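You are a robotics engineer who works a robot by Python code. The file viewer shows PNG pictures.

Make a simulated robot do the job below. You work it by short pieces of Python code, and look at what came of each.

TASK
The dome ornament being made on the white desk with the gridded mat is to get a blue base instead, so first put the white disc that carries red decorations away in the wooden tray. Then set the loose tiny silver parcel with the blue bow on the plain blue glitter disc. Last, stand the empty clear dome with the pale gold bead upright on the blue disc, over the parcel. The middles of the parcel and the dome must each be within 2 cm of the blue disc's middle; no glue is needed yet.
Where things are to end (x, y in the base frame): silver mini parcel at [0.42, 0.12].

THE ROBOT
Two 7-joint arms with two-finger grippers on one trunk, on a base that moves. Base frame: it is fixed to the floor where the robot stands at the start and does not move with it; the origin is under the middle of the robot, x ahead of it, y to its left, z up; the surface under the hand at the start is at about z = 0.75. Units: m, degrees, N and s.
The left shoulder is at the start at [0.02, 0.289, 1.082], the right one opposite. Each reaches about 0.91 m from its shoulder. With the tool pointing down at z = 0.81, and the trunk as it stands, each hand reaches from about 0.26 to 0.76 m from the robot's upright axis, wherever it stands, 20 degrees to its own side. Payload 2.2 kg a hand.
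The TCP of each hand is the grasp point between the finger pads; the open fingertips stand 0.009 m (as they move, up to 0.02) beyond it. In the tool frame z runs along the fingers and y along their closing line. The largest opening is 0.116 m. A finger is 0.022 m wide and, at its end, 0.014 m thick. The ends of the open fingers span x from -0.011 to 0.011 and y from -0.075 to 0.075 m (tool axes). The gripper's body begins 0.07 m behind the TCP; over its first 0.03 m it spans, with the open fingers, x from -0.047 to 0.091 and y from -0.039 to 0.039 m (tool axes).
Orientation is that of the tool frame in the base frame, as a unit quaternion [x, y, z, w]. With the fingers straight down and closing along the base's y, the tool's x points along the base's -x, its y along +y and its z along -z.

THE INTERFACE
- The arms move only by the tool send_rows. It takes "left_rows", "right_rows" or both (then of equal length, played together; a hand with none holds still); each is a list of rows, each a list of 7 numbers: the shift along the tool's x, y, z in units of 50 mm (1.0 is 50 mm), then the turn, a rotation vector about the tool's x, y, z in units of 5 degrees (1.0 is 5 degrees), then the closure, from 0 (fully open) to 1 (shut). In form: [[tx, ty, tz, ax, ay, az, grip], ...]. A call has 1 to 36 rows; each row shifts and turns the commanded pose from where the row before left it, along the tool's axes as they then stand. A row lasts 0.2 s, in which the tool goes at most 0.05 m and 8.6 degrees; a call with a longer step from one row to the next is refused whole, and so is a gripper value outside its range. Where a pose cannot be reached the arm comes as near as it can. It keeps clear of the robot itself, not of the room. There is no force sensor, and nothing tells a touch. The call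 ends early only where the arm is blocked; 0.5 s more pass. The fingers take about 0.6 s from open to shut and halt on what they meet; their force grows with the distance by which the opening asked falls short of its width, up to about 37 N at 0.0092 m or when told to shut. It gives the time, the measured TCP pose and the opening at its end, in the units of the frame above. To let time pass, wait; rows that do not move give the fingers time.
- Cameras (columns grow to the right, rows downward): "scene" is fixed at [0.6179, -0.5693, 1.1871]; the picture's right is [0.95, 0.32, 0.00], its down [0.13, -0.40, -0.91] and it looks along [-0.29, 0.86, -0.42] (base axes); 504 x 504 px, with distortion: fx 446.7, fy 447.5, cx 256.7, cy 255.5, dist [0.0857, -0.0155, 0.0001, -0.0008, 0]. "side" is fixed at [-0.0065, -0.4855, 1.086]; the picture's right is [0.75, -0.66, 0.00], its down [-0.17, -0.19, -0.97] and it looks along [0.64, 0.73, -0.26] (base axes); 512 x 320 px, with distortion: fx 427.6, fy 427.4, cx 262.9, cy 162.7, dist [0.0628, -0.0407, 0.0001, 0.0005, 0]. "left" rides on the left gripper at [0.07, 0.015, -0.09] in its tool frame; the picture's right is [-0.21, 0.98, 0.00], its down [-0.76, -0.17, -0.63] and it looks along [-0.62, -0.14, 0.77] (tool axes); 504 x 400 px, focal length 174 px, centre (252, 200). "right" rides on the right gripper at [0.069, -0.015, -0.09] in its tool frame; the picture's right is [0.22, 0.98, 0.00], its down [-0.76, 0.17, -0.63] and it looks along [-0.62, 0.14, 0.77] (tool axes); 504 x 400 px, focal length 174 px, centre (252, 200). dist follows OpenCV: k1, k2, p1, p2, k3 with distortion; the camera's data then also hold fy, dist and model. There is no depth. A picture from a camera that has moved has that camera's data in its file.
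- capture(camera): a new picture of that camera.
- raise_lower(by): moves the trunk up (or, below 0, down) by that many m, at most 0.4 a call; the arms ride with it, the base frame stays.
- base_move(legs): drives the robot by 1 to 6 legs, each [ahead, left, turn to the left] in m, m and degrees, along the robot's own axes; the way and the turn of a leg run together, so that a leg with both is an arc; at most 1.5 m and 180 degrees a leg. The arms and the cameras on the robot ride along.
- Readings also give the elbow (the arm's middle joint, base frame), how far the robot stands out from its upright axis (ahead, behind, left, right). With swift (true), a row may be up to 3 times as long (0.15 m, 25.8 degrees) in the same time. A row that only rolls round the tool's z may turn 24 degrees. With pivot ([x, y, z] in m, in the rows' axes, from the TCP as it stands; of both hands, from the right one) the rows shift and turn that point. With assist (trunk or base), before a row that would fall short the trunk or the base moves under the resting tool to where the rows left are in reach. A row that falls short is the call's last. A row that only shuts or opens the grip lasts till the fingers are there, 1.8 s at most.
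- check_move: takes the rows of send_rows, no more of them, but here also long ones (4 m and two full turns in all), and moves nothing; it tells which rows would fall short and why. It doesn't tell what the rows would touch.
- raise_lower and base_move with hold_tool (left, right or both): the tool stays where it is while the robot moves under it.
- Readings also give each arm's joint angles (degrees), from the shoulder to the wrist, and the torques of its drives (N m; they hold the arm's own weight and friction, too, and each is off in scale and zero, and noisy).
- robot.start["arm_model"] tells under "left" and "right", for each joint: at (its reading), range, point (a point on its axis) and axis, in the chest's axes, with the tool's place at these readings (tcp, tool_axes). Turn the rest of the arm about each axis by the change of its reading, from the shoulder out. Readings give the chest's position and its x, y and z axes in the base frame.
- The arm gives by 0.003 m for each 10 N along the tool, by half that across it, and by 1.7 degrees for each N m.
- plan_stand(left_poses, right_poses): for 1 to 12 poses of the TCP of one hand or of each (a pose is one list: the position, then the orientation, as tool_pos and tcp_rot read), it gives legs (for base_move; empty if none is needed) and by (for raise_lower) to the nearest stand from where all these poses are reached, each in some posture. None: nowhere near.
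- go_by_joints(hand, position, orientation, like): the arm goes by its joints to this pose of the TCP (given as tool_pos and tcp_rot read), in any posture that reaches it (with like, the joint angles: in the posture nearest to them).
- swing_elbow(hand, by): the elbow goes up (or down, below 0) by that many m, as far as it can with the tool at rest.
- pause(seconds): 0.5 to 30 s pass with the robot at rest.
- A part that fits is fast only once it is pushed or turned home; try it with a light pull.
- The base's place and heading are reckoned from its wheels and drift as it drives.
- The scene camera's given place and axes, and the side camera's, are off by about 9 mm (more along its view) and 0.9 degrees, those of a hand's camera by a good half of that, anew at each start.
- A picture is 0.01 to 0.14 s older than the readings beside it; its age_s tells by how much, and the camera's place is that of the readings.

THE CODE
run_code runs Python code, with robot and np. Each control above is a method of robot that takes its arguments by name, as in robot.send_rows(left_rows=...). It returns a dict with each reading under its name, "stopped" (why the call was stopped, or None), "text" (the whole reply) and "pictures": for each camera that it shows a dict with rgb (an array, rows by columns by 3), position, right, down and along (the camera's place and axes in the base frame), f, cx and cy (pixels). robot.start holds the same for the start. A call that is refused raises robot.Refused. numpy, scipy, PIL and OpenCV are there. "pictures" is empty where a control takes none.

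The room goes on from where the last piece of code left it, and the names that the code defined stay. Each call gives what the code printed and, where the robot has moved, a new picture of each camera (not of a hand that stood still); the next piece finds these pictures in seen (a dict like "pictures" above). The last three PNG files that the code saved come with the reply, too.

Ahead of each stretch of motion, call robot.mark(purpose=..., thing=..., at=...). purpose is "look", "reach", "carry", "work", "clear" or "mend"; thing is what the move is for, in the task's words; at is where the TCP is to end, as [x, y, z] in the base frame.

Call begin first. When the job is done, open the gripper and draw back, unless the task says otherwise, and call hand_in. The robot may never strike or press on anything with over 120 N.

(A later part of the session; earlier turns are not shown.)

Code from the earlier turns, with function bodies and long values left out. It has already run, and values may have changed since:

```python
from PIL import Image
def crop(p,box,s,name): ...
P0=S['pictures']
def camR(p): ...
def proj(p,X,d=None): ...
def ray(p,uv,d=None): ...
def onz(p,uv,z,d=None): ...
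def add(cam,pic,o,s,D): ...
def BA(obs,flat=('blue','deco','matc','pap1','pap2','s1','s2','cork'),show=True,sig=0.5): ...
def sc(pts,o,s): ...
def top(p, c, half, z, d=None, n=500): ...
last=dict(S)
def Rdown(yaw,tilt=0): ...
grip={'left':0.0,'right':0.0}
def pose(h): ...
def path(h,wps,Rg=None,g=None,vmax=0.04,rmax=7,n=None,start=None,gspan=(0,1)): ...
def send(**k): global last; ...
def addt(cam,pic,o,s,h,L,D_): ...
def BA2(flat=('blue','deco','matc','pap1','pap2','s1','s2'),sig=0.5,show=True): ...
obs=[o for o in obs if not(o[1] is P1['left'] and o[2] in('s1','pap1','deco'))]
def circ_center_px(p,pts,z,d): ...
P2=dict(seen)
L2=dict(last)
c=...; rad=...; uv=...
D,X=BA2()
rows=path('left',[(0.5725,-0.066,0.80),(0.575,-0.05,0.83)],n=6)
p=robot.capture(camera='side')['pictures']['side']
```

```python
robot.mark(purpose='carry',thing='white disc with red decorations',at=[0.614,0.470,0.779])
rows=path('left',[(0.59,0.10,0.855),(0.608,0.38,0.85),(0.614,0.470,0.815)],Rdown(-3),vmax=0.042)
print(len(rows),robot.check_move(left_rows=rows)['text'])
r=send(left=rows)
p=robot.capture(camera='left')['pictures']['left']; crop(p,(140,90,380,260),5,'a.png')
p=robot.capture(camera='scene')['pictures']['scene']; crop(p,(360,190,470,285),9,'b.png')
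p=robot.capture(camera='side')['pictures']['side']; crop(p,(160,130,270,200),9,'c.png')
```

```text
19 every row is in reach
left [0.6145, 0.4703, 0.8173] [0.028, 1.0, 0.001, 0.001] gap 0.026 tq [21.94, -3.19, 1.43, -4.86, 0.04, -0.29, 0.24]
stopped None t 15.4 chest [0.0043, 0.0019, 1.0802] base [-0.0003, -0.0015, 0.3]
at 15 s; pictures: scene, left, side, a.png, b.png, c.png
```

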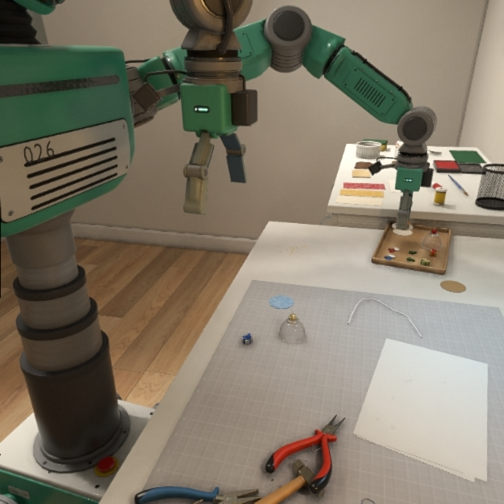

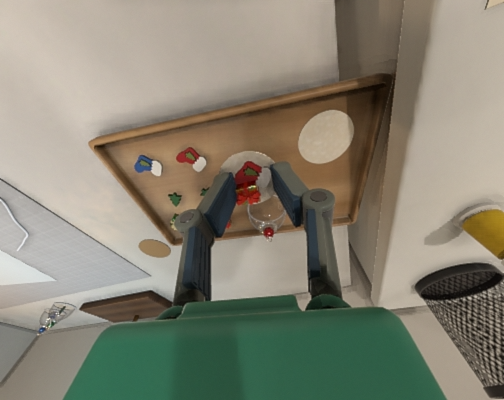

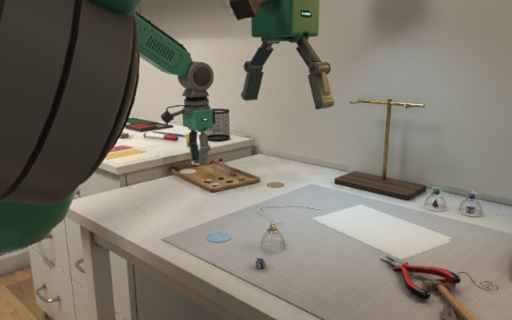

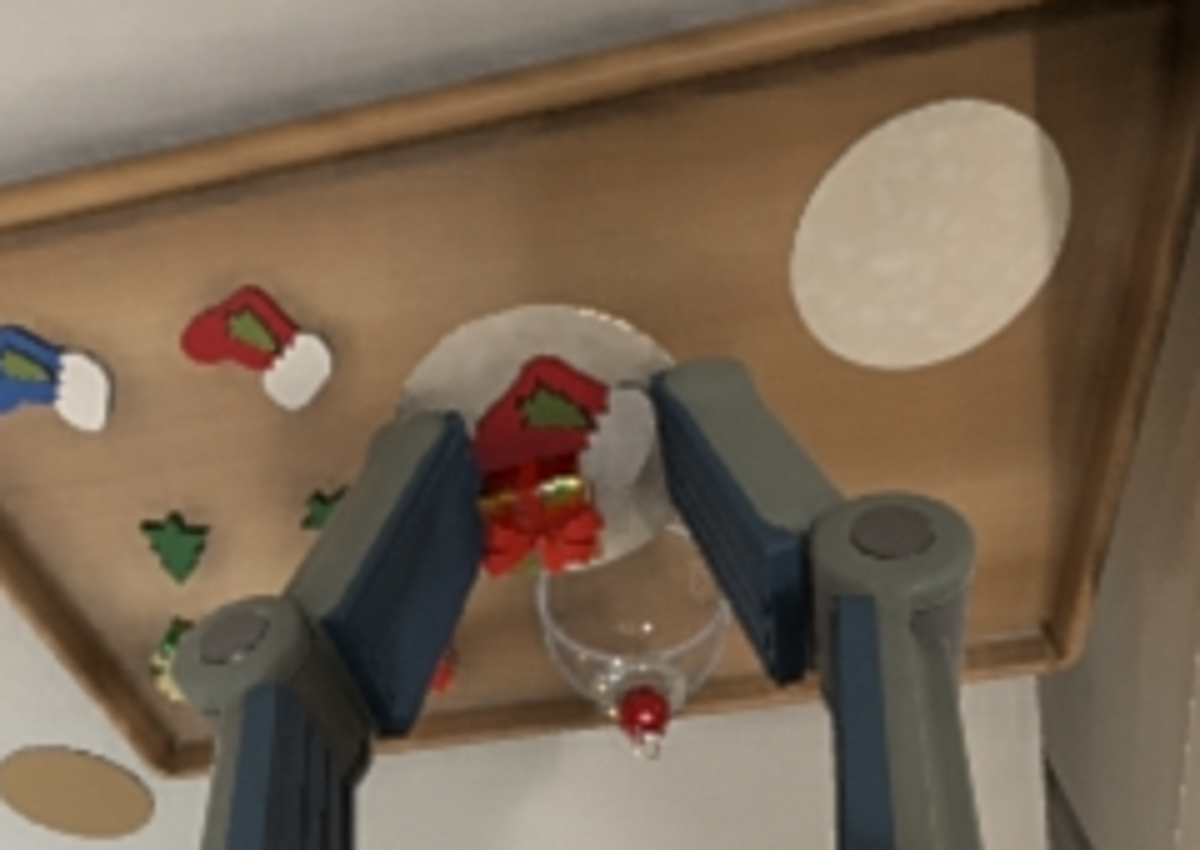

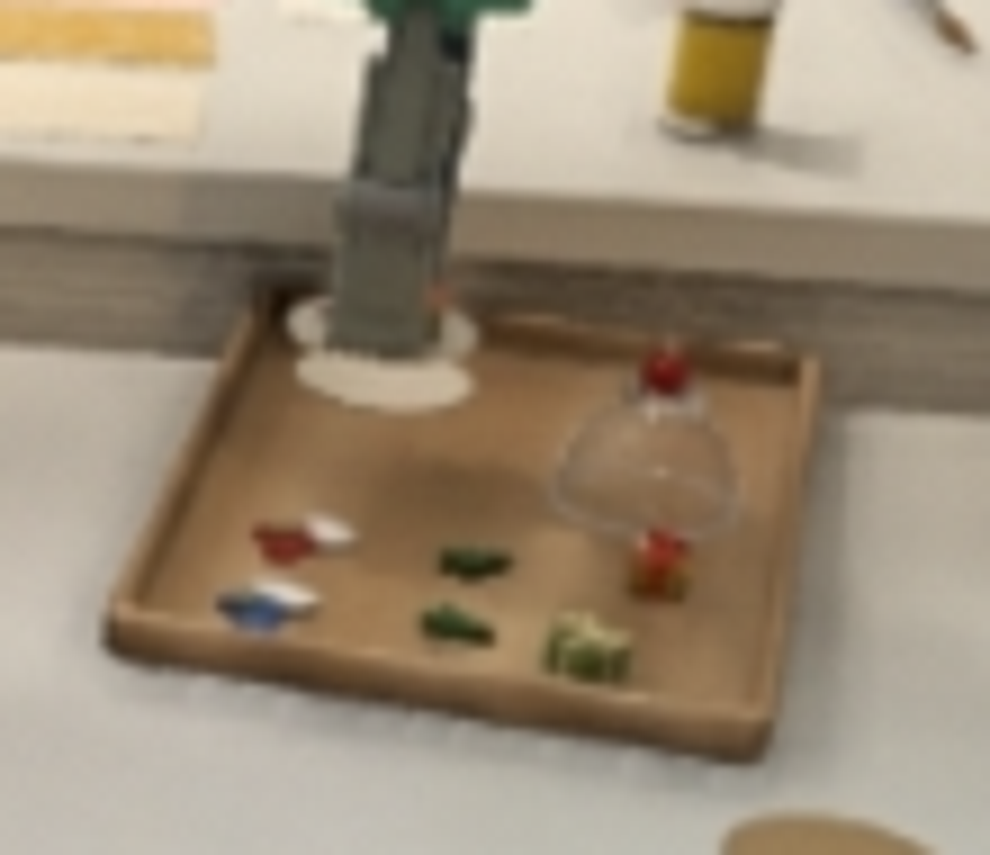

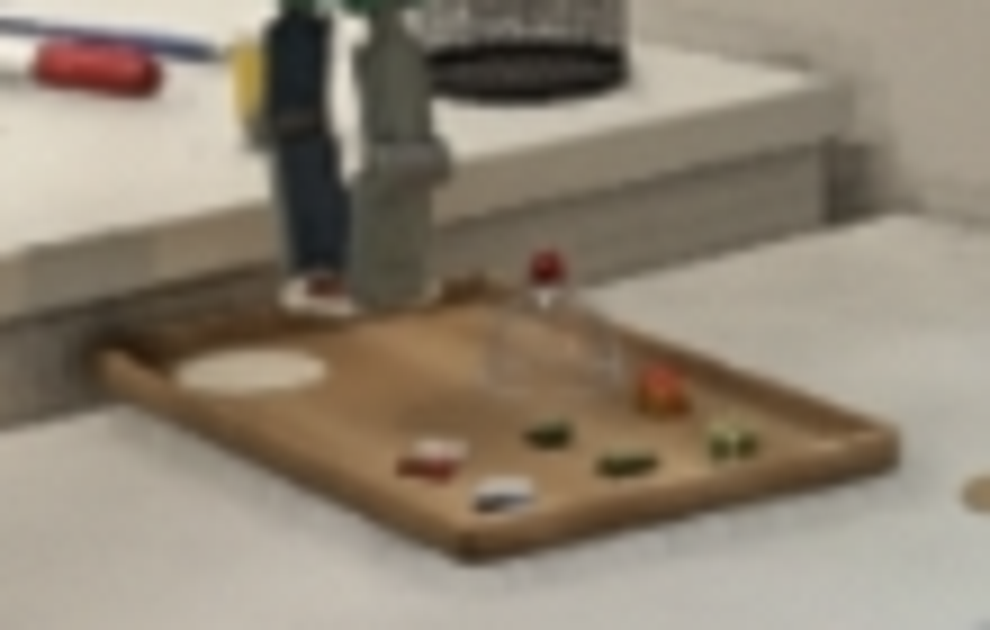

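```python
P3=dict(seen); L3=dict(last)
pts=sc([(790,265),(1071,200),(965,98),(895,370),(850,150),(1030,310),(815,340),(1040,122)],(140,90),5)
for z in (0.754,0.757,0.76): print(z,circ_center_px(P3['left'],pts,z,D['left']))
uv,c,rad=circ_center_px(P3['left'],pts,0.757,D['left'])
obs.append(('left',P3['left'],'twhite',uv))
add('left',P3['left'],(140,90),5,dict(rbead=(644,712),cork=(75,790),tree=(176,543)))
add('left',P0['left'],(220,50),6,dict(tree=(285,477)))
add('scene',P3['scene'],(360,190),9,dict(tree=(456,625)))
D,X=BA2()
Image.fromarray(top(P3['left'],(0.63,0.47),0.09,0.757,D['left'],800)).save('c.png')
```

```text
0.754 (array([325.68974831, 139.79792018]), array([0.61632363, 0.53424759]), np.float64(0.023912702346781983))
0.757 (array([325.68974831, 139.79792018]), array([0.61492616, 0.53333751]), np.float64(0.023441672230346988))
0.76 (array([325.68974831, 139.79792018]), array([0.6135287 , 0.53242744]), np.float64(0.02297064211394139))
bead [0.4675 0.0202 0.7891] [0.0006 0.0008 0.0016]
blue [0.4206 0.1159 0.7534] [0.0007 0.0008 0.0016]
bow [ 0.4034 -0.0205  0.7644] [0.0007 0.0008 0.0016]
cork [0.7209 0.2846 0.7495] [0.0008 0.001  0.0018]
deco [ 0.5719 -0.0678  0.7531] [0.0004 0.0003 0.0016]
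gbow [ 0.5764 -0.0721  0.7644] [0.0004 0.0004 0.0016]
matc [0.3396 0.1805 0.7527] [0.001  0.0015 0.0017]
pap1 [0.6148 0.0621 0.7532] [0.0005 0.0006 0.0016]
pap2 [0.7576 0.0471 0.7532] [0.0009 0.0008 0.0016]
rbead [0.6813 0.4664 0.7909] [0.0012 0.0005 0.0019]
s1 [0.5502 0.0832 0.7535] [0.0007 0.0009 0.0016]
s2 [0.6669 0.0838 0.7531] [0.0006 0.0008 0.0016]
tree [0.6389 0.3719 0.7562] [0.0008 0.0008 0.0019]
twhite [0.6148 0.5333 0.7564] [0.0011 0.0007 0.0024]
tip,w,gapoff,z [0.0185 0.0104 0.001  0.7532] [0.0015 0.0002 0.0002 0.0016]
scene [-0.2  1.8 -7.1] [ 0.35  1.05 -0.24]
side [5.2 1.4 5.1] [-0.22 -0.24 -0.44]
right [-5.3  0.   0.1] [-0.08  0.25  0.1 ]
left [0.6 1.1 1.9] [-0.17  0.66  0.39]
[('side', 's2', [1.3, 0.3]), ('left', 'gbow', [-0.2, -1.0]), ('left', 'gbow', [0.2, 0.8]), ('left', 'pap2', [-0.9, -0.1])]
[('left', [-0.6, -0.1]), ('left', [-0.3, 0.3]), ('left', [0.2, -0.1]), ('left', [-0.1, -0.4]), ('scene', [0.2, 0.4]), ('scene', [0.0, 0.5]), ('side', [0.7, 0.2]), ('side', [0.3, -0.1]), ('left', [0.5, -0.0]), ('left', [0.9, 1.1]), ('left', [-0.0, 0.1]), ('left', [-0.2, -0.5]), ('scene', [-0.3, -0.5]), ('scene', [-0.6, -0.4])]
at 15 s; pictures: c.png
```

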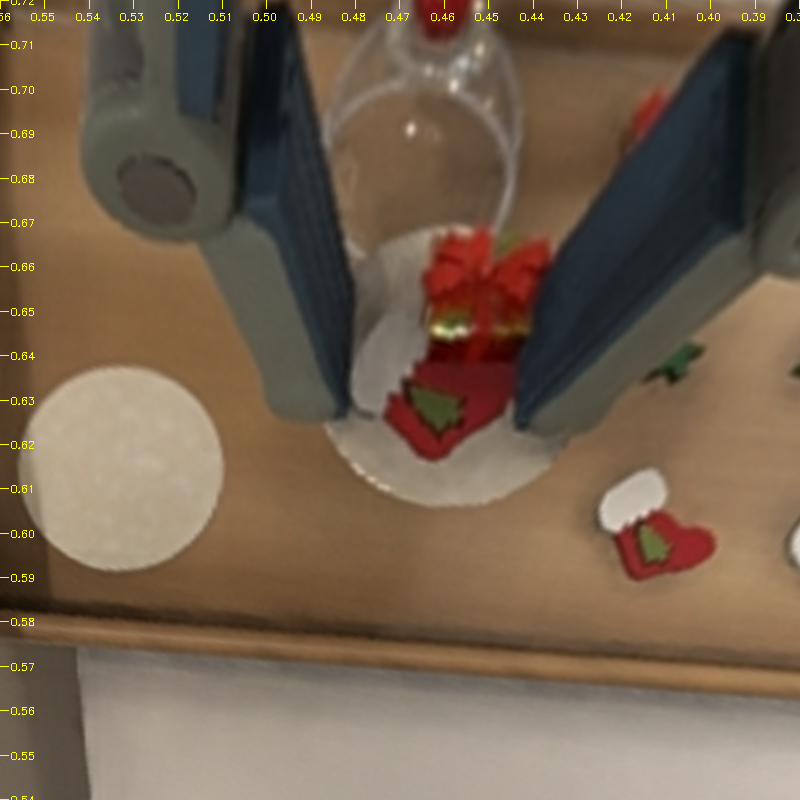

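```python
rows=path('left',[(0.6145,0.469,0.778)],n=6)
r=send(left=rows)
p=robot.capture(camera='left')['pictures']['left']; crop(p,(140,90,380,260),5,'a.png')
p=robot.capture(camera='scene')['pictures']['scene']; crop(p,(360,190,470,285),9,'b.png')
```

```text
left [0.6144, 0.4682, 0.7766] [0.027, 1.0, -0.001, 0.002] gap 0.026 tq [21.84, -3.83, 1.5, -5.33, 0.1, -0.25, 0.27]
stopped None t 16.9 chest [0.0043, 0.0021, 1.0791] base [-0.0003, -0.0015, 0.3]
at 17 s; pictures: scene, left, side, a.png, b.png
```

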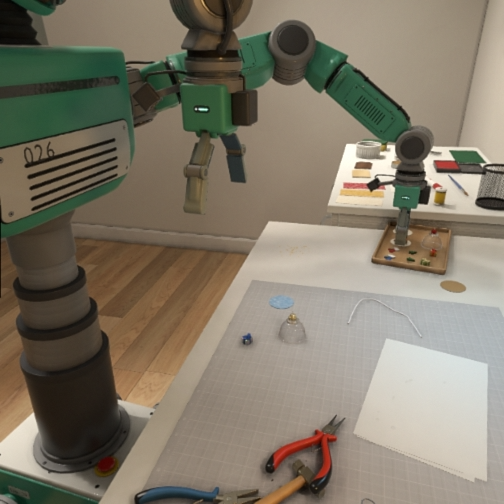

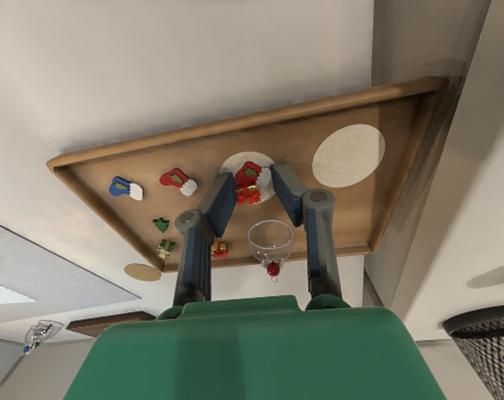

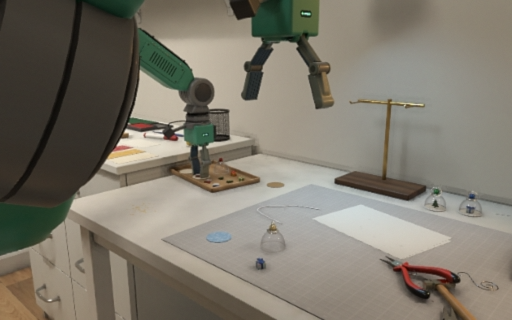

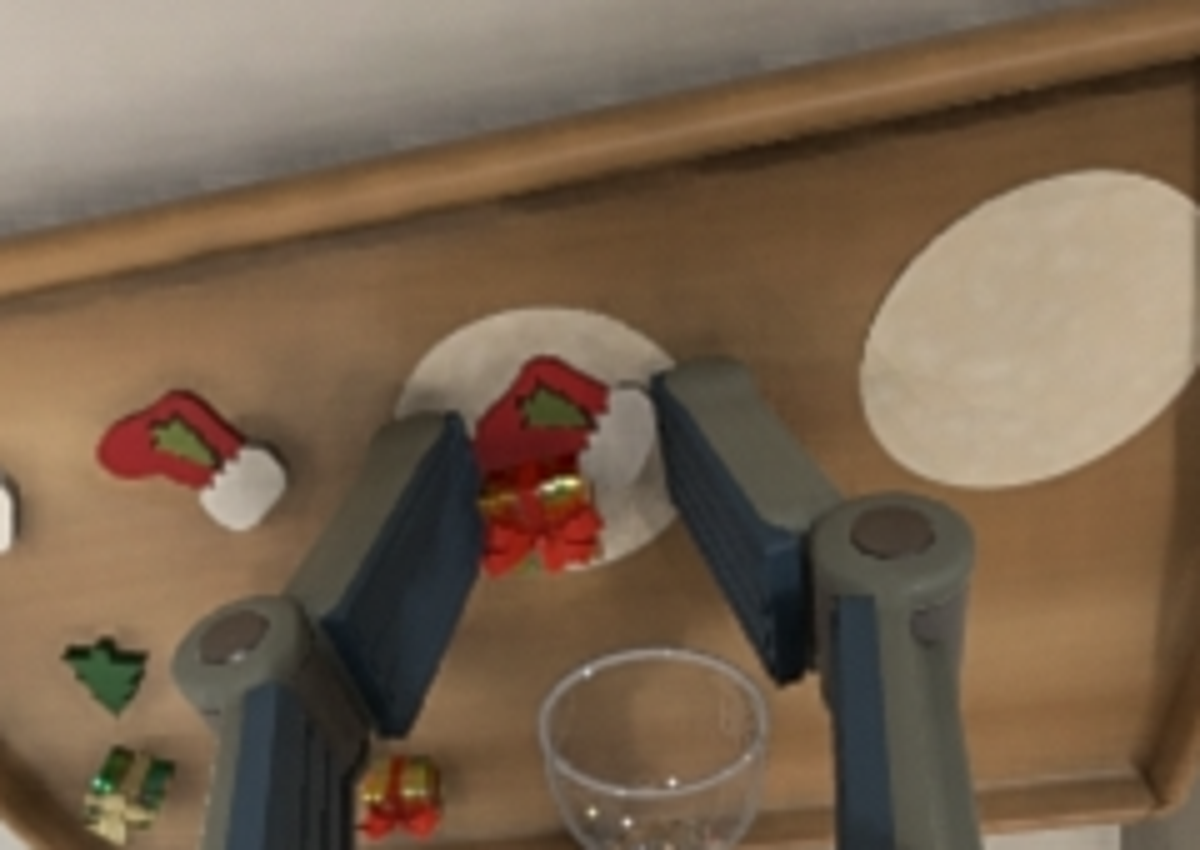

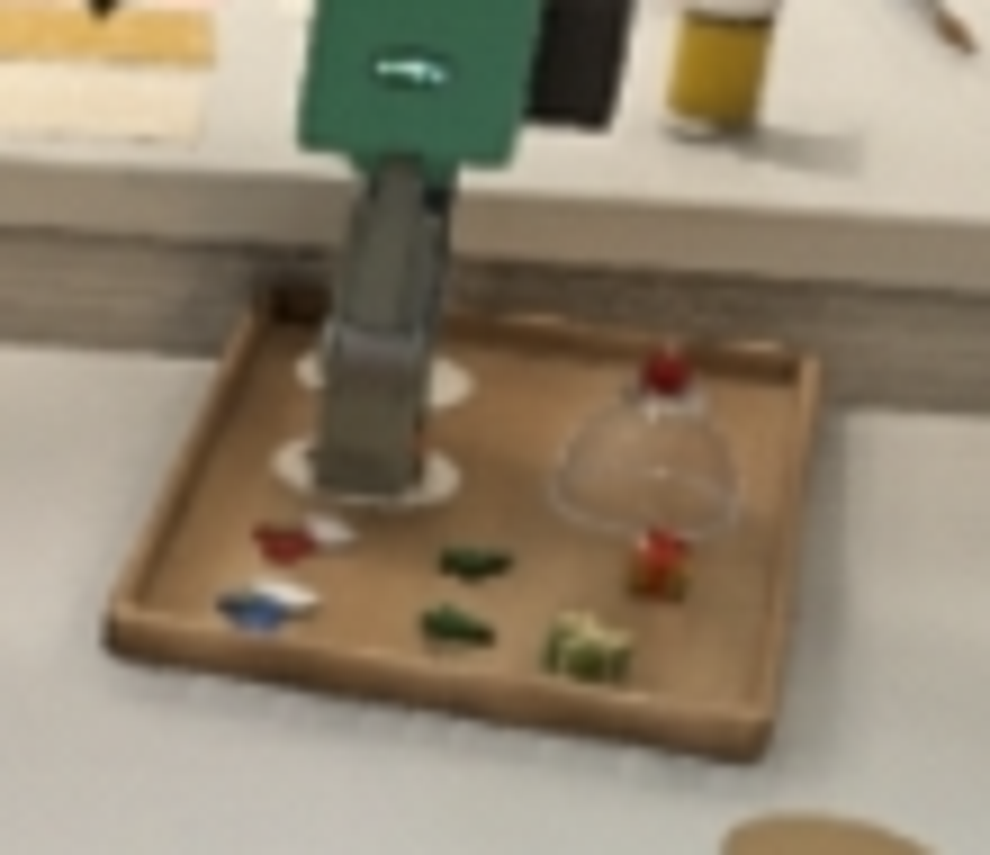

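```python
robot.mark(purpose='clear',thing='white disc with red decorations',at=[0.52,0.39,0.93])
rows=[[0,0,0,0,0,0,0.76],[0,0,0,0,0,0,0.68],[0,0,0,0,0,0,0.66],[0,0,0,0,0,0,0.66]]
grip['left']=0.66
rows+=path('left',[(0.614,0.468,0.83),(0.52,0.39,0.93)],Rdown(-3),0.0,gspan=(0.4,1))
r=send(left=rows)
p=robot.capture(camera='left')['pictures']['left']; crop(p,(200,90,380,220),6,'a.png')
p=robot.capture(camera='scene')['pictures']['scene']; crop(p,(360,190,470,285),9,'b.png')
```

```text
left [0.5211, 0.3895, 0.9312] [0.028, 1.0, 0.001, 0.001] gap 0.1145 tq [17.81, -5.63, 2.13, -4.29, 0.1, -0.42, 0.21]
stopped None t 19.9 chest [0.0042, 0.0027, 1.0821] base [-0.0003, -0.0015, 0.3]
at 20 s; pictures: scene, left, side, a.png, b.png
```

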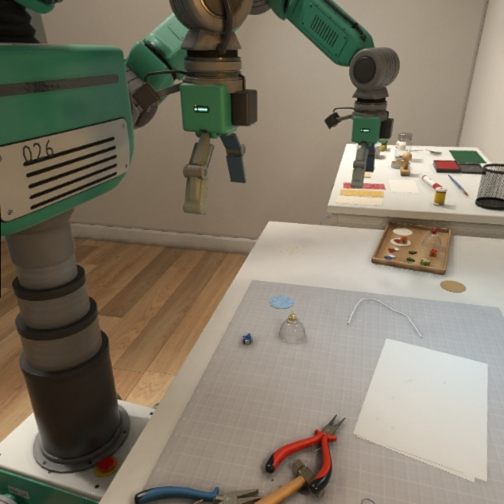

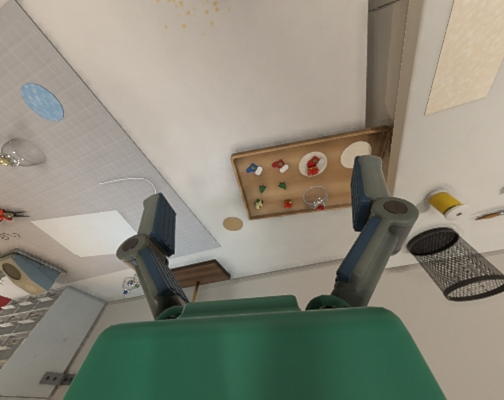

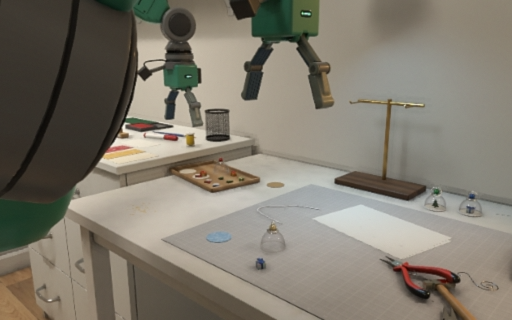

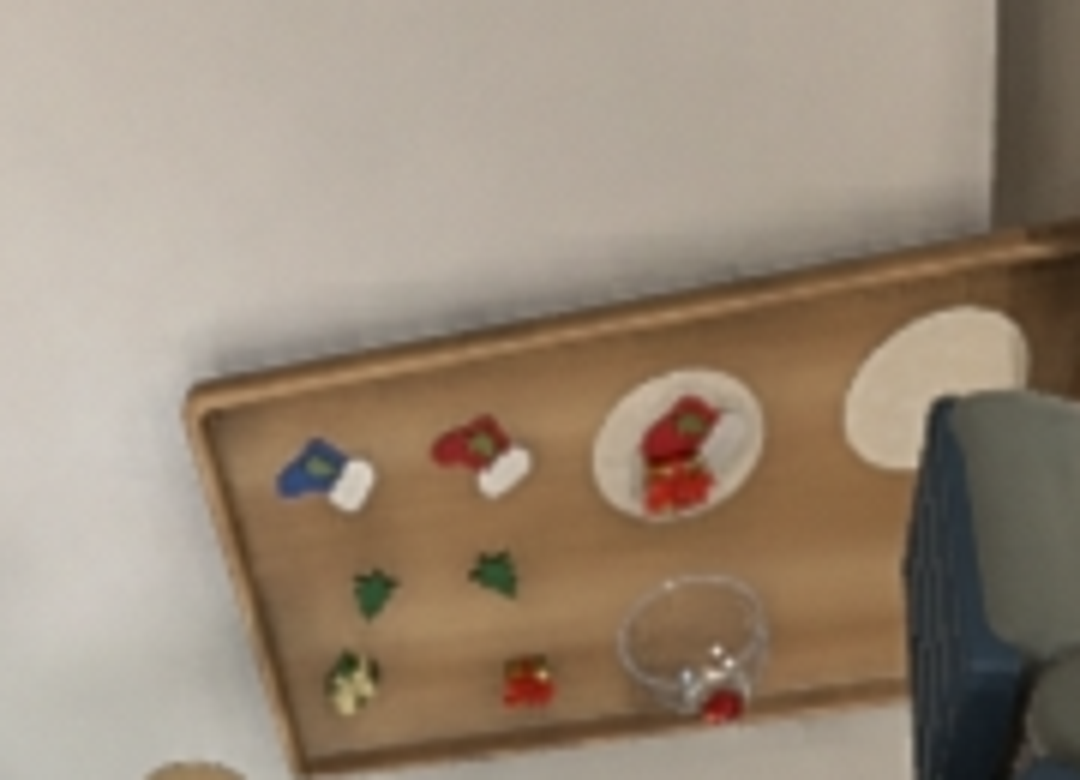

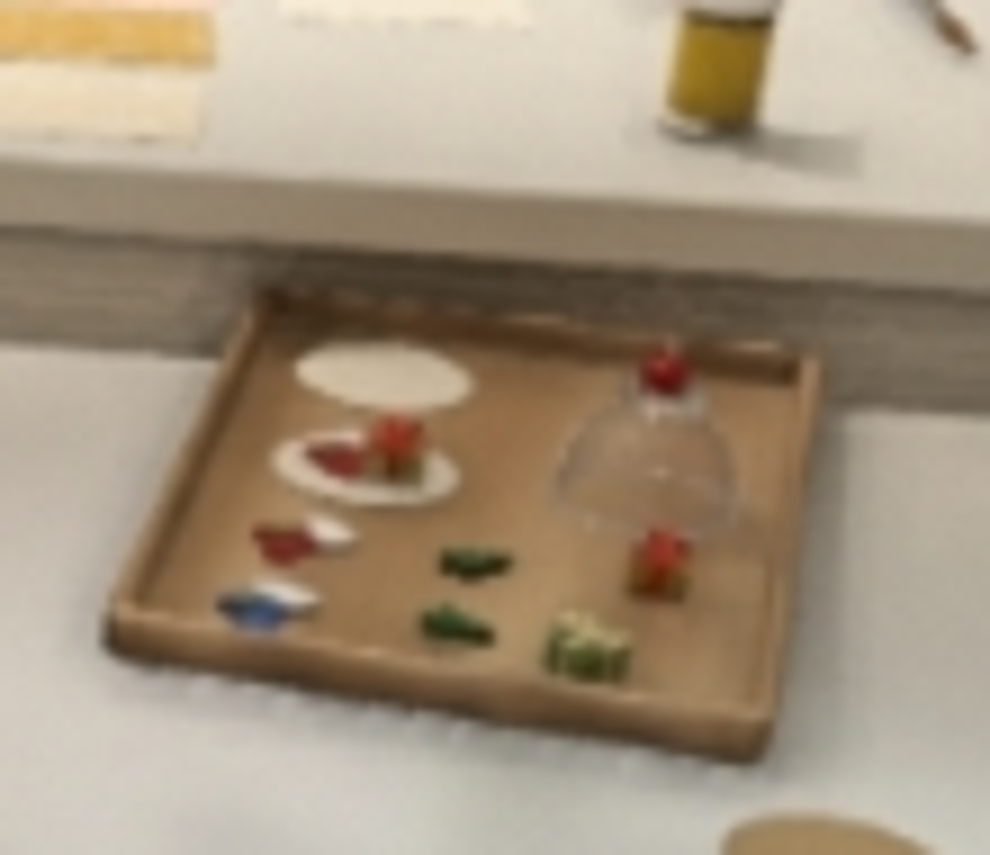

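```python
robot.mark(purpose='reach',thing='silver mini parcel',at=[0.4034,-0.0205,0.775])
print(pose('right')[0])
rows=path('right',[(0.402,-0.03,0.89),(0.4034,-0.0205,0.818)],Rdown(-22),0.68)
print(len(rows),robot.check_move(right_rows=rows)['text'])
r=send(right=rows)
p=robot.capture(camera='right')['pictures']['right']; crop(p,(190,100,350,220),7,'a.png')
p=robot.capture(camera='scene')['pictures']['scene']; crop(p,(215,265,315,360),10,'b.png')
p=robot.capture(camera='side')['pictures']['side']; crop(p,(220,190,310,280),10,'c.png')
```

```text
[ 0.3918 -0.0807  1.0247]
9 every row is in reach
right [0.4043, -0.0216, 0.8187] [0.188, 0.982, 0.002, 0.0] gap 0.0362 tq [16.48, 8.71, -0.25, -4.26, 0.27, 0.24, -0.25]
stopped None t 22.9 chest [0.0041, 0.0014, 1.0809] base [-0.0003, -0.0015, 0.3]
at 23 s; pictures: scene, right, side, a.png, b.png, c.png
```

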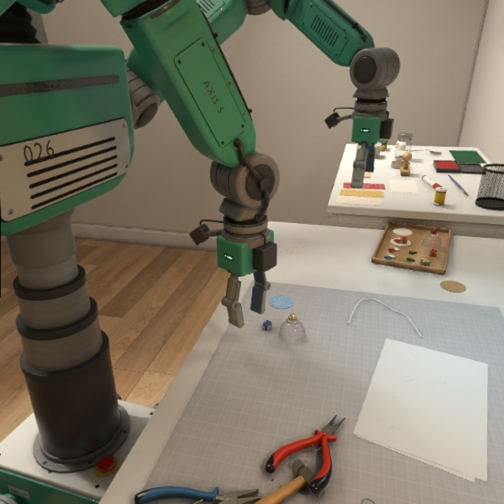

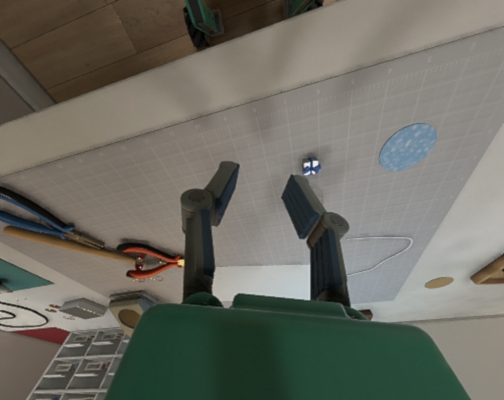

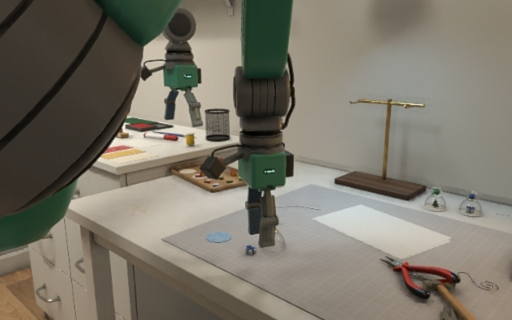

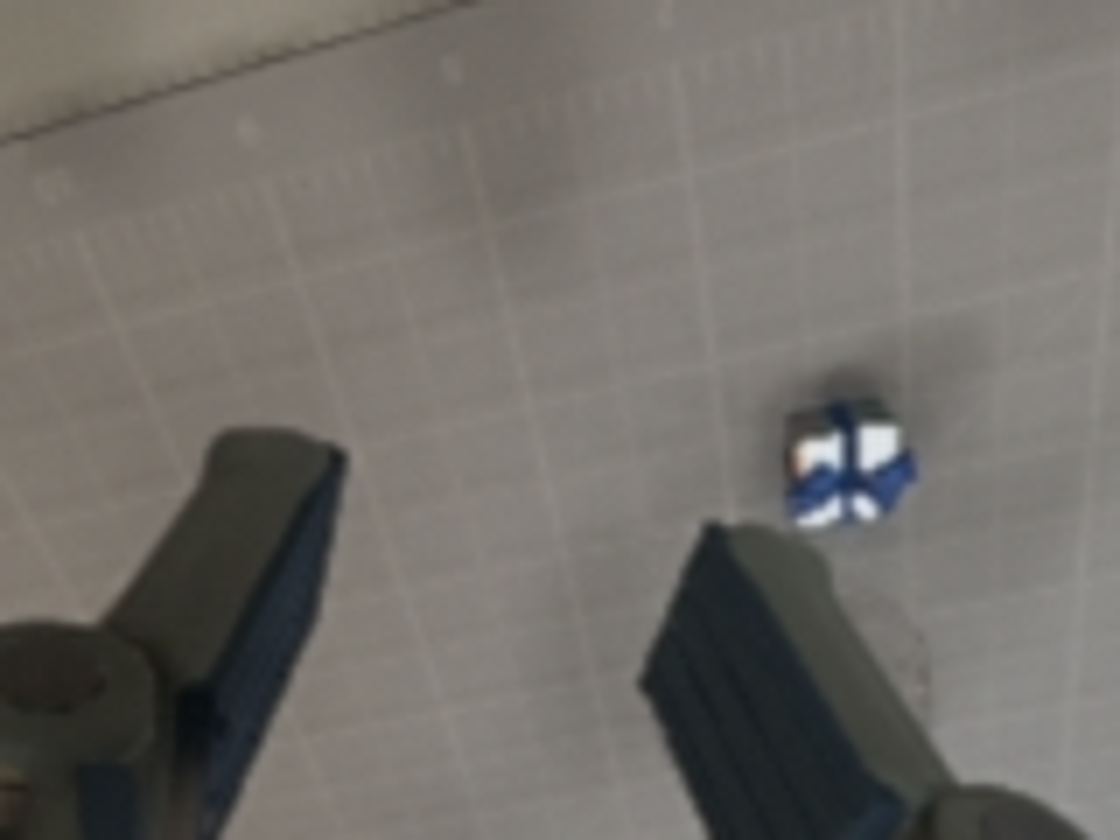

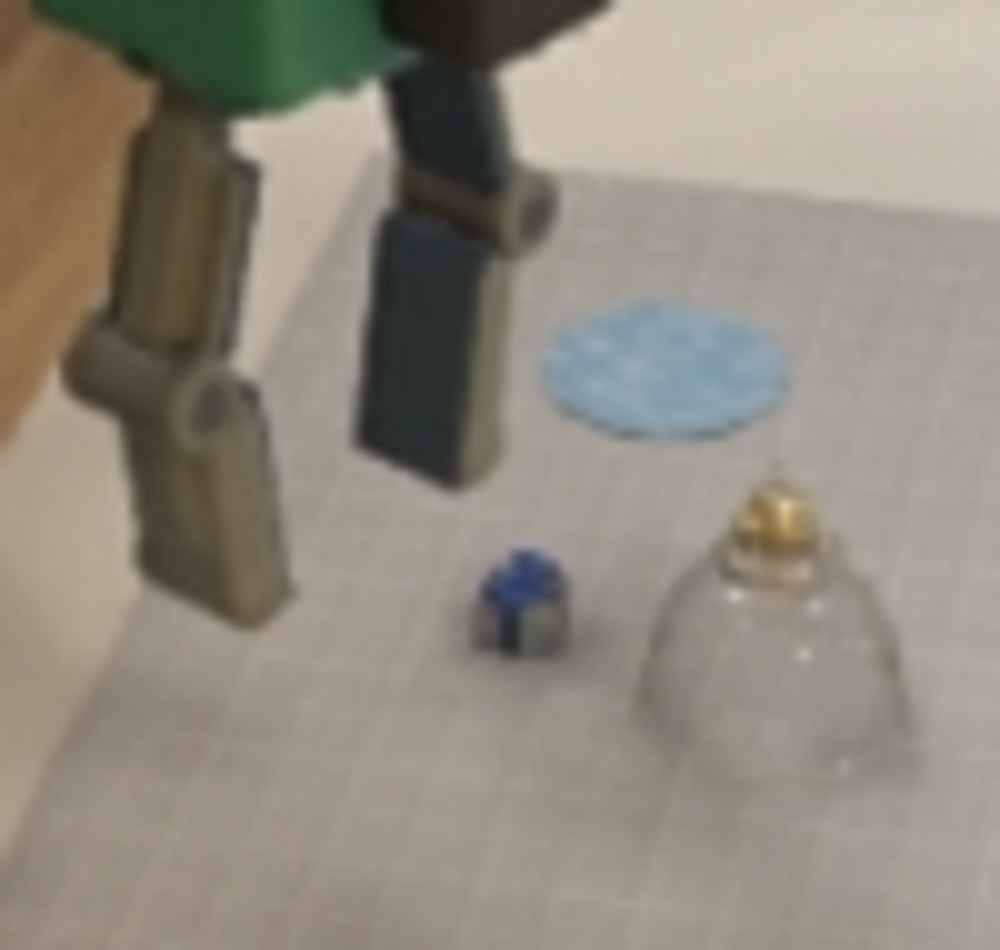

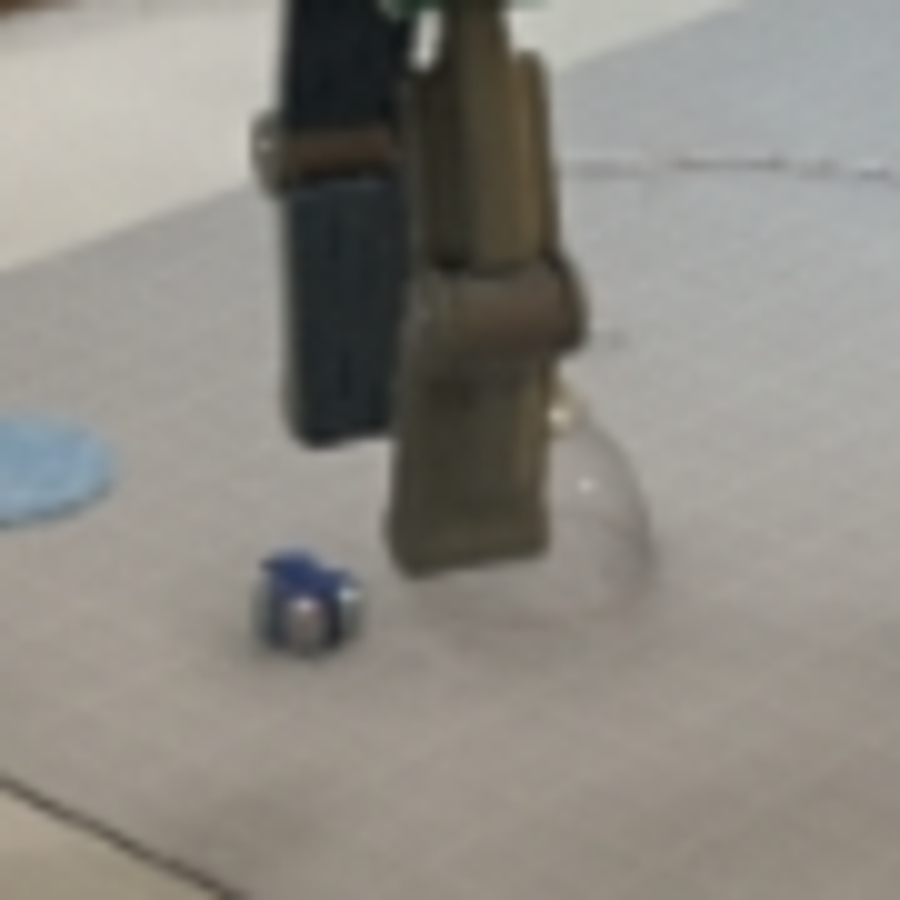

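```python
P4=dict(seen); L4=dict(last)
addt('right',P4['right'],(190,100),7,'right',L4,{(1,1):(708,524),(-1,1):(638,685),(1,-1):(346,452),(-1,-1):(320,612)})
addt('scene',P4['scene'],(215,265),10,'right',L4,{(1,1):(354,442),(-1,1):(455,492)})
add('right',P4['right'],(190,100),7,dict(bow2=(853,480)))
add('scene',P4['scene'],(215,265),10,dict(bow2=(522,578)))
add('side',P4['side'],(220,190),10,dict(bow2=(305,575)))
crop(P4['right'],(365,105,455,185),10,'a.png')
D,X=BA2()
Image.fromarray(np.hstack([top(P4['right'],X['bow2'],0.025,0.7625,D['right'],500),top(P4['scene'],X['bow2'],0.025,0.7625,D['scene'],500)])).save('b.png')
a=Image.fromarray(np.hstack([P0['scene']['rgb'][280:360,225:325],P4['scene']['rgb'][280:360,225:325]])); a.resize((a.width*6,a.height*6),Image.BICUBIC).save('c.png')
```

```text
bead [0.4673 0.0196 0.7884] [0.0005 0.0007 0.0016]
blue [0.4203 0.1155 0.7527] [0.0006 0.0008 0.0016]
bow [ 0.4032 -0.0214  0.7636] [0.0005 0.0007 0.0016]
bow2 [0.4216 0.0262 0.7628] [0.0006 0.0006 0.0017]
cork [0.7207 0.285  0.7496] [0.0008 0.001  0.0017]
deco [ 0.5721 -0.068   0.7525] [0.0004 0.0003 0.0015]
gbow [ 0.5766 -0.0723  0.7638] [0.0004 0.0004 0.0015]
matc [0.3387 0.1801 0.7521] [0.0009 0.0014 0.0017]
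pap1 [0.6149 0.0623 0.7529] [0.0005 0.0006 0.0015]
pap2 [0.758  0.0475 0.7528] [0.0009 0.0008 0.0016]
rbead [0.6806 0.4665 0.7912] [0.0011 0.0005 0.0019]
s1 [0.5501 0.083  0.753 ] [0.0007 0.0009 0.0016]
s2 [0.6669 0.0841 0.7528] [0.0006 0.0008 0.0016]
tree [0.6387 0.3721 0.7563] [0.0008 0.0008 0.0018]
twhite [0.6143 0.5332 0.7567] [0.0011 0.0007 0.0024]
tip,w,gapoff,z [0.0187 0.0104 0.001  0.7527] [0.0014 0.0001 0.0002 0.0015]
scene [-1.5  1.7 -8.6] [0.42 1.04 0.01]
side [5.4 3.5 3.6] [-0.34 -0.2  -0.35]
right [-8.5  0.7 -0.4] [-0.17 -0.07  0.17]
left [0.5 1.  2. ] [-0.21  0.63  0.42]
[('side', 's2', [1.3, 0.3]), ('left', 'gbow', [-0.2, -0.9]), ('left', 'gbow', [0.1, 0.7]), ('left', 'pap2', [-0.8, -0.0])]
[('left', [-0.7, -0.1]), ('left', [-0.3, 0.4]), ('left', [0.3, -0.2]), ('left', [-0.1, -0.4]), ('scene', [0.3, 0.2]), ('scene', [0.2, 0.4]), ('side', [0.6, -0.0]), ('side', [0.3, -0.2]), ('left', [0.5, -0.0]), ('left', [0.9, 1.2]), ('left', [0.1, 0.0]), ('left', [-0.1, -0.5]), ('scene', [-0.3, -0.8]), ('scene', [-0.6, -0.6]), ('right', [-0.3, 0.0]), ('right', [0.6, -1.1]), ('right', [0.1, -0.0]), ('right', [-0.8, 0.8]), ('scene', [-0.1, 0.7]), ('scene', [-0.4, 0.3])]
at 23 s; pictures: a.png, b.png, c.png
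```

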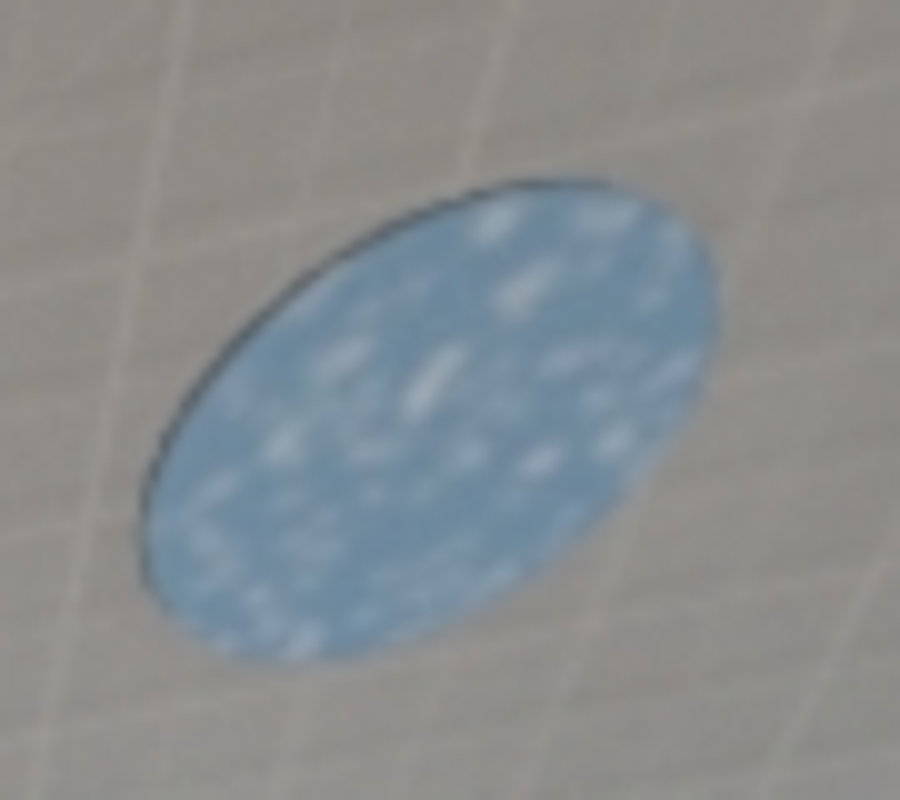

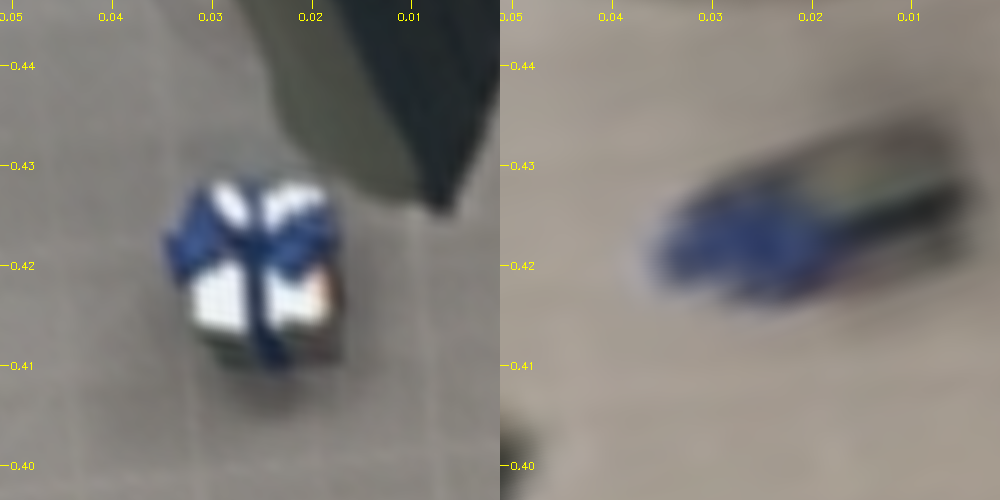

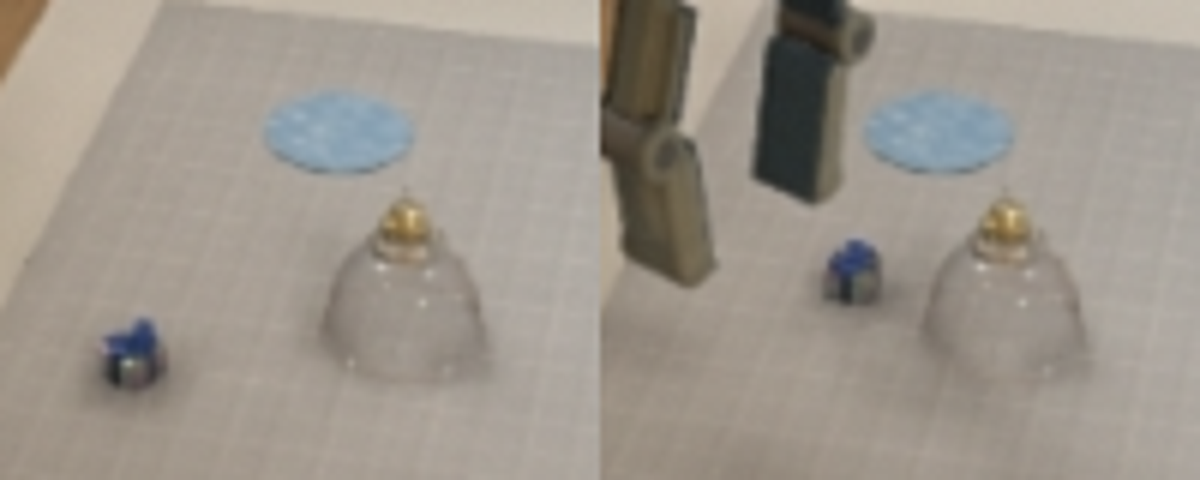

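```python
uv,c,rad=circ_center_px(P4['right'],sc([(148,545),(718,300),(560,188),(305,663),(300,295),(590,535),(690,215),(180,620)],(365,105),10),0.7527,D['right'])
print(uv,c,rad); obs.append(('right',P4['right'],'blue',uv))
D,X=BA2(show=False); print(X['blue'],X['bow2'],X['bead'])
robot.mark(purpose='reach',thing='silver mini parcel',at=[0.4212,0.0257,0.7748])
rows=path('right',[(0.4185,0.018,0.807),(0.4212,0.0257,0.792),(0.4212,0.0257,0.7748)],Rdown(3),0.70,n=9)
r=send(right=rows)
p=robot.capture(camera='right')['pictures']['right']; crop(p,(190,130,330,240),8,'a.png')
p=robot.capture(camera='scene')['pictures']['scene']; crop(p,(235,275,315,355),10,'b.png')
p=robot.capture(camera='side')['pictures']['side']; crop(p,(220,200,300,275),10,'c.png')
```

```text
[407.26584353 149.49361678] [0.42096515 0.11753034] 0.02353099280523676
[0.42048004 0.11601238 0.75328897] [0.42150435 0.02591824 0.7632024 ] [0.46743458 0.01964871 0.78869093]
right [0.4207, 0.0254, 0.7764] [-0.02, 1.0, -0.004, -0.001] gap 0.0339 tq [18.53, 7.26, 1.89, -4.04, 0.25, 0.21, -0.23]
stopped None t 25.1 chest [0.0038, 0.0038, 1.0806] base [-0.0003, -0.0015, 0.3]
at 25 s; pictures: scene, right, side, a.png, b.png, c.png
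```

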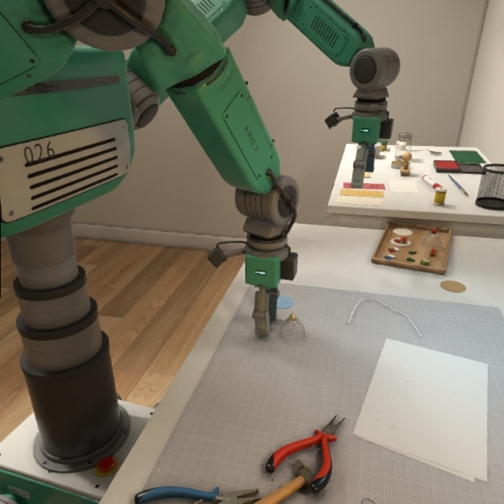

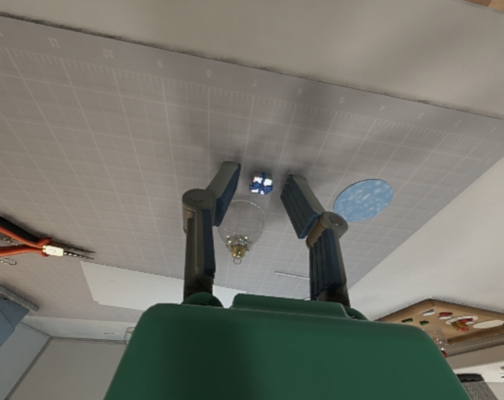

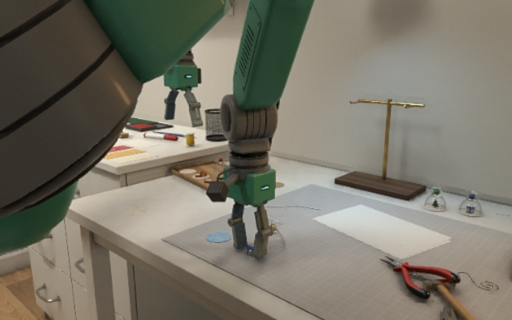

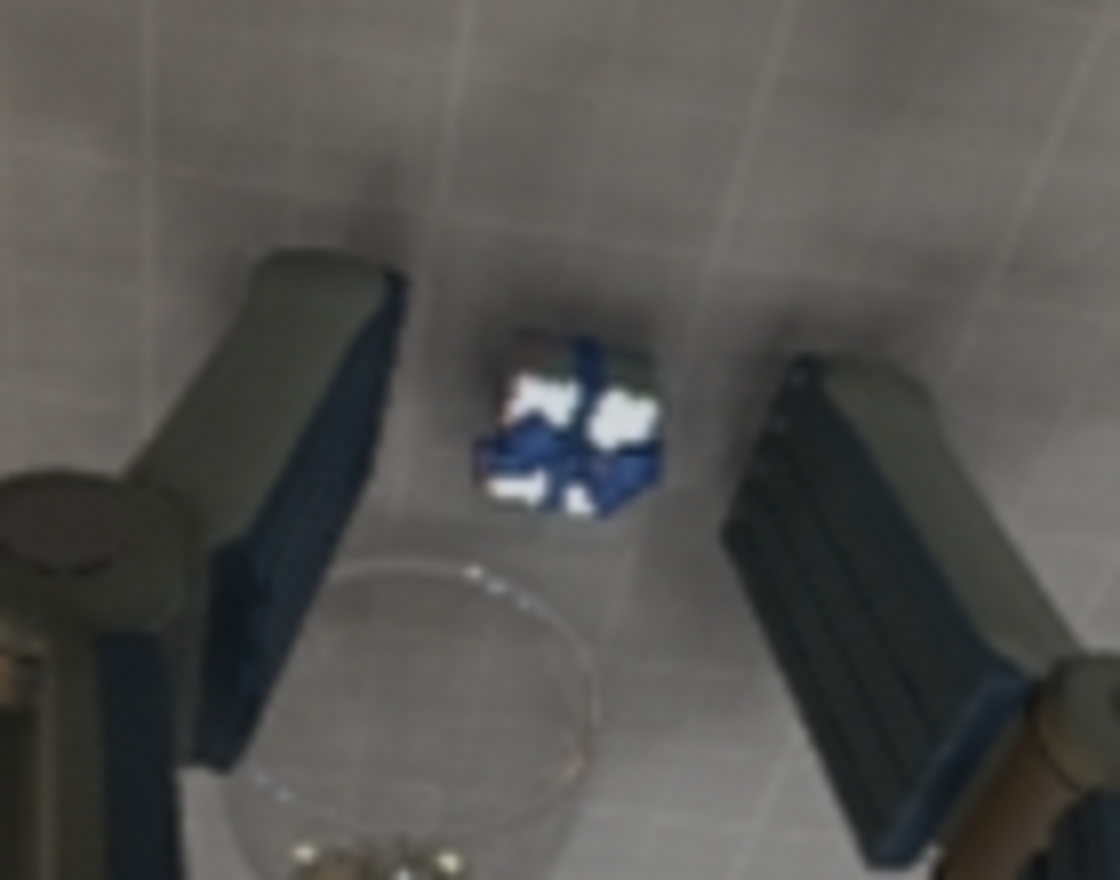

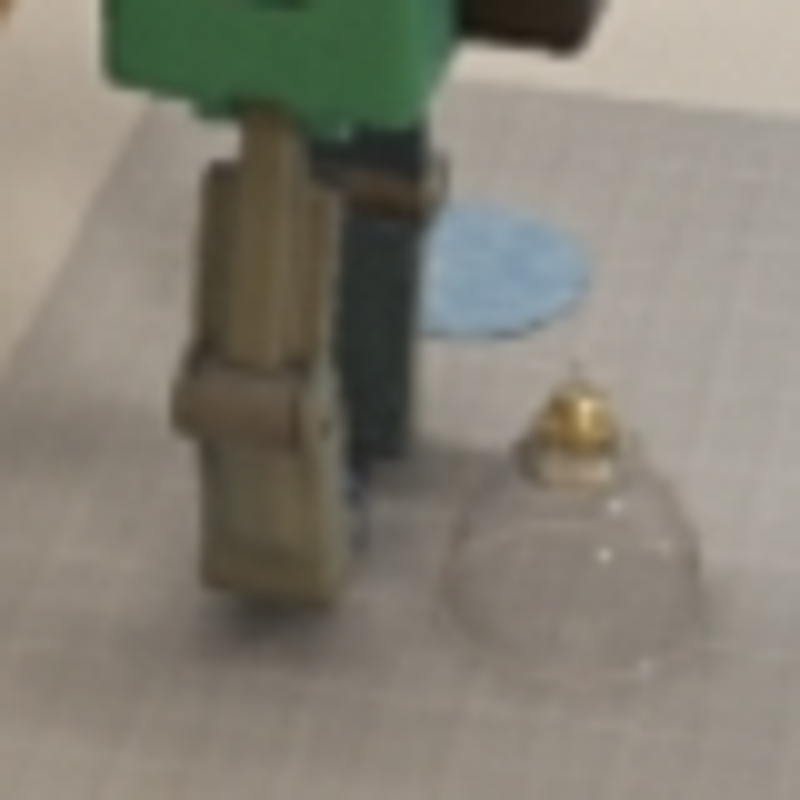

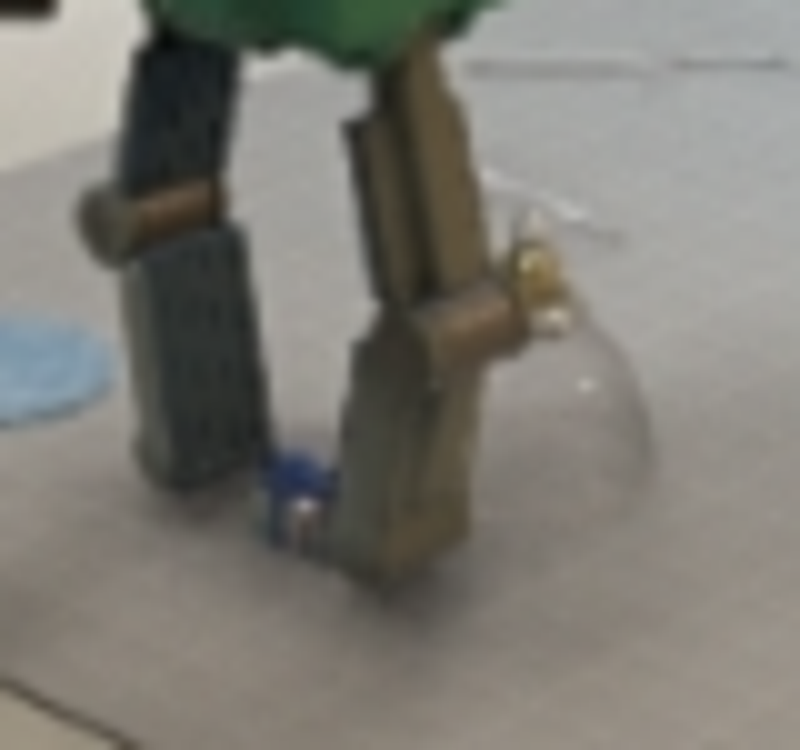

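```python
P5=dict(seen); L5=dict(last)
rows=path('right',[(0.4210,0.0258,0.7748)],Rdown(2.5),0.82,n=2)
rows+=[[0,0,0,0,0,0,0.87],[0,0,0,0,0,0,0.91],[0,0,0,0,0,0,0.935],[0,0,0,0,0,0,0.935]]
r=send(right=rows)
p=robot.capture(camera='right')['pictures']['right']; crop(p,(190,130,330,240),8,'a.png')
crop(P5['right'],(320,165,410,235),10,'b.png')
crop(P5['right'],(205,190,275,275),12,'c.png')
```

```text
right [0.421, 0.0269, 0.7739] [-0.025, 1.0, 0.001, 0.001] gap 0.0122 tq [17.68, 7.65, 2.01, -4.29, 0.36, 0.03, -0.31]
stopped None t 26.6 chest [0.0037, 0.0039, 1.0806] base [-0.0003, -0.0015, 0.3]
at 27 s; pictures: scene, right, side, a.png, b.png, c.png
```

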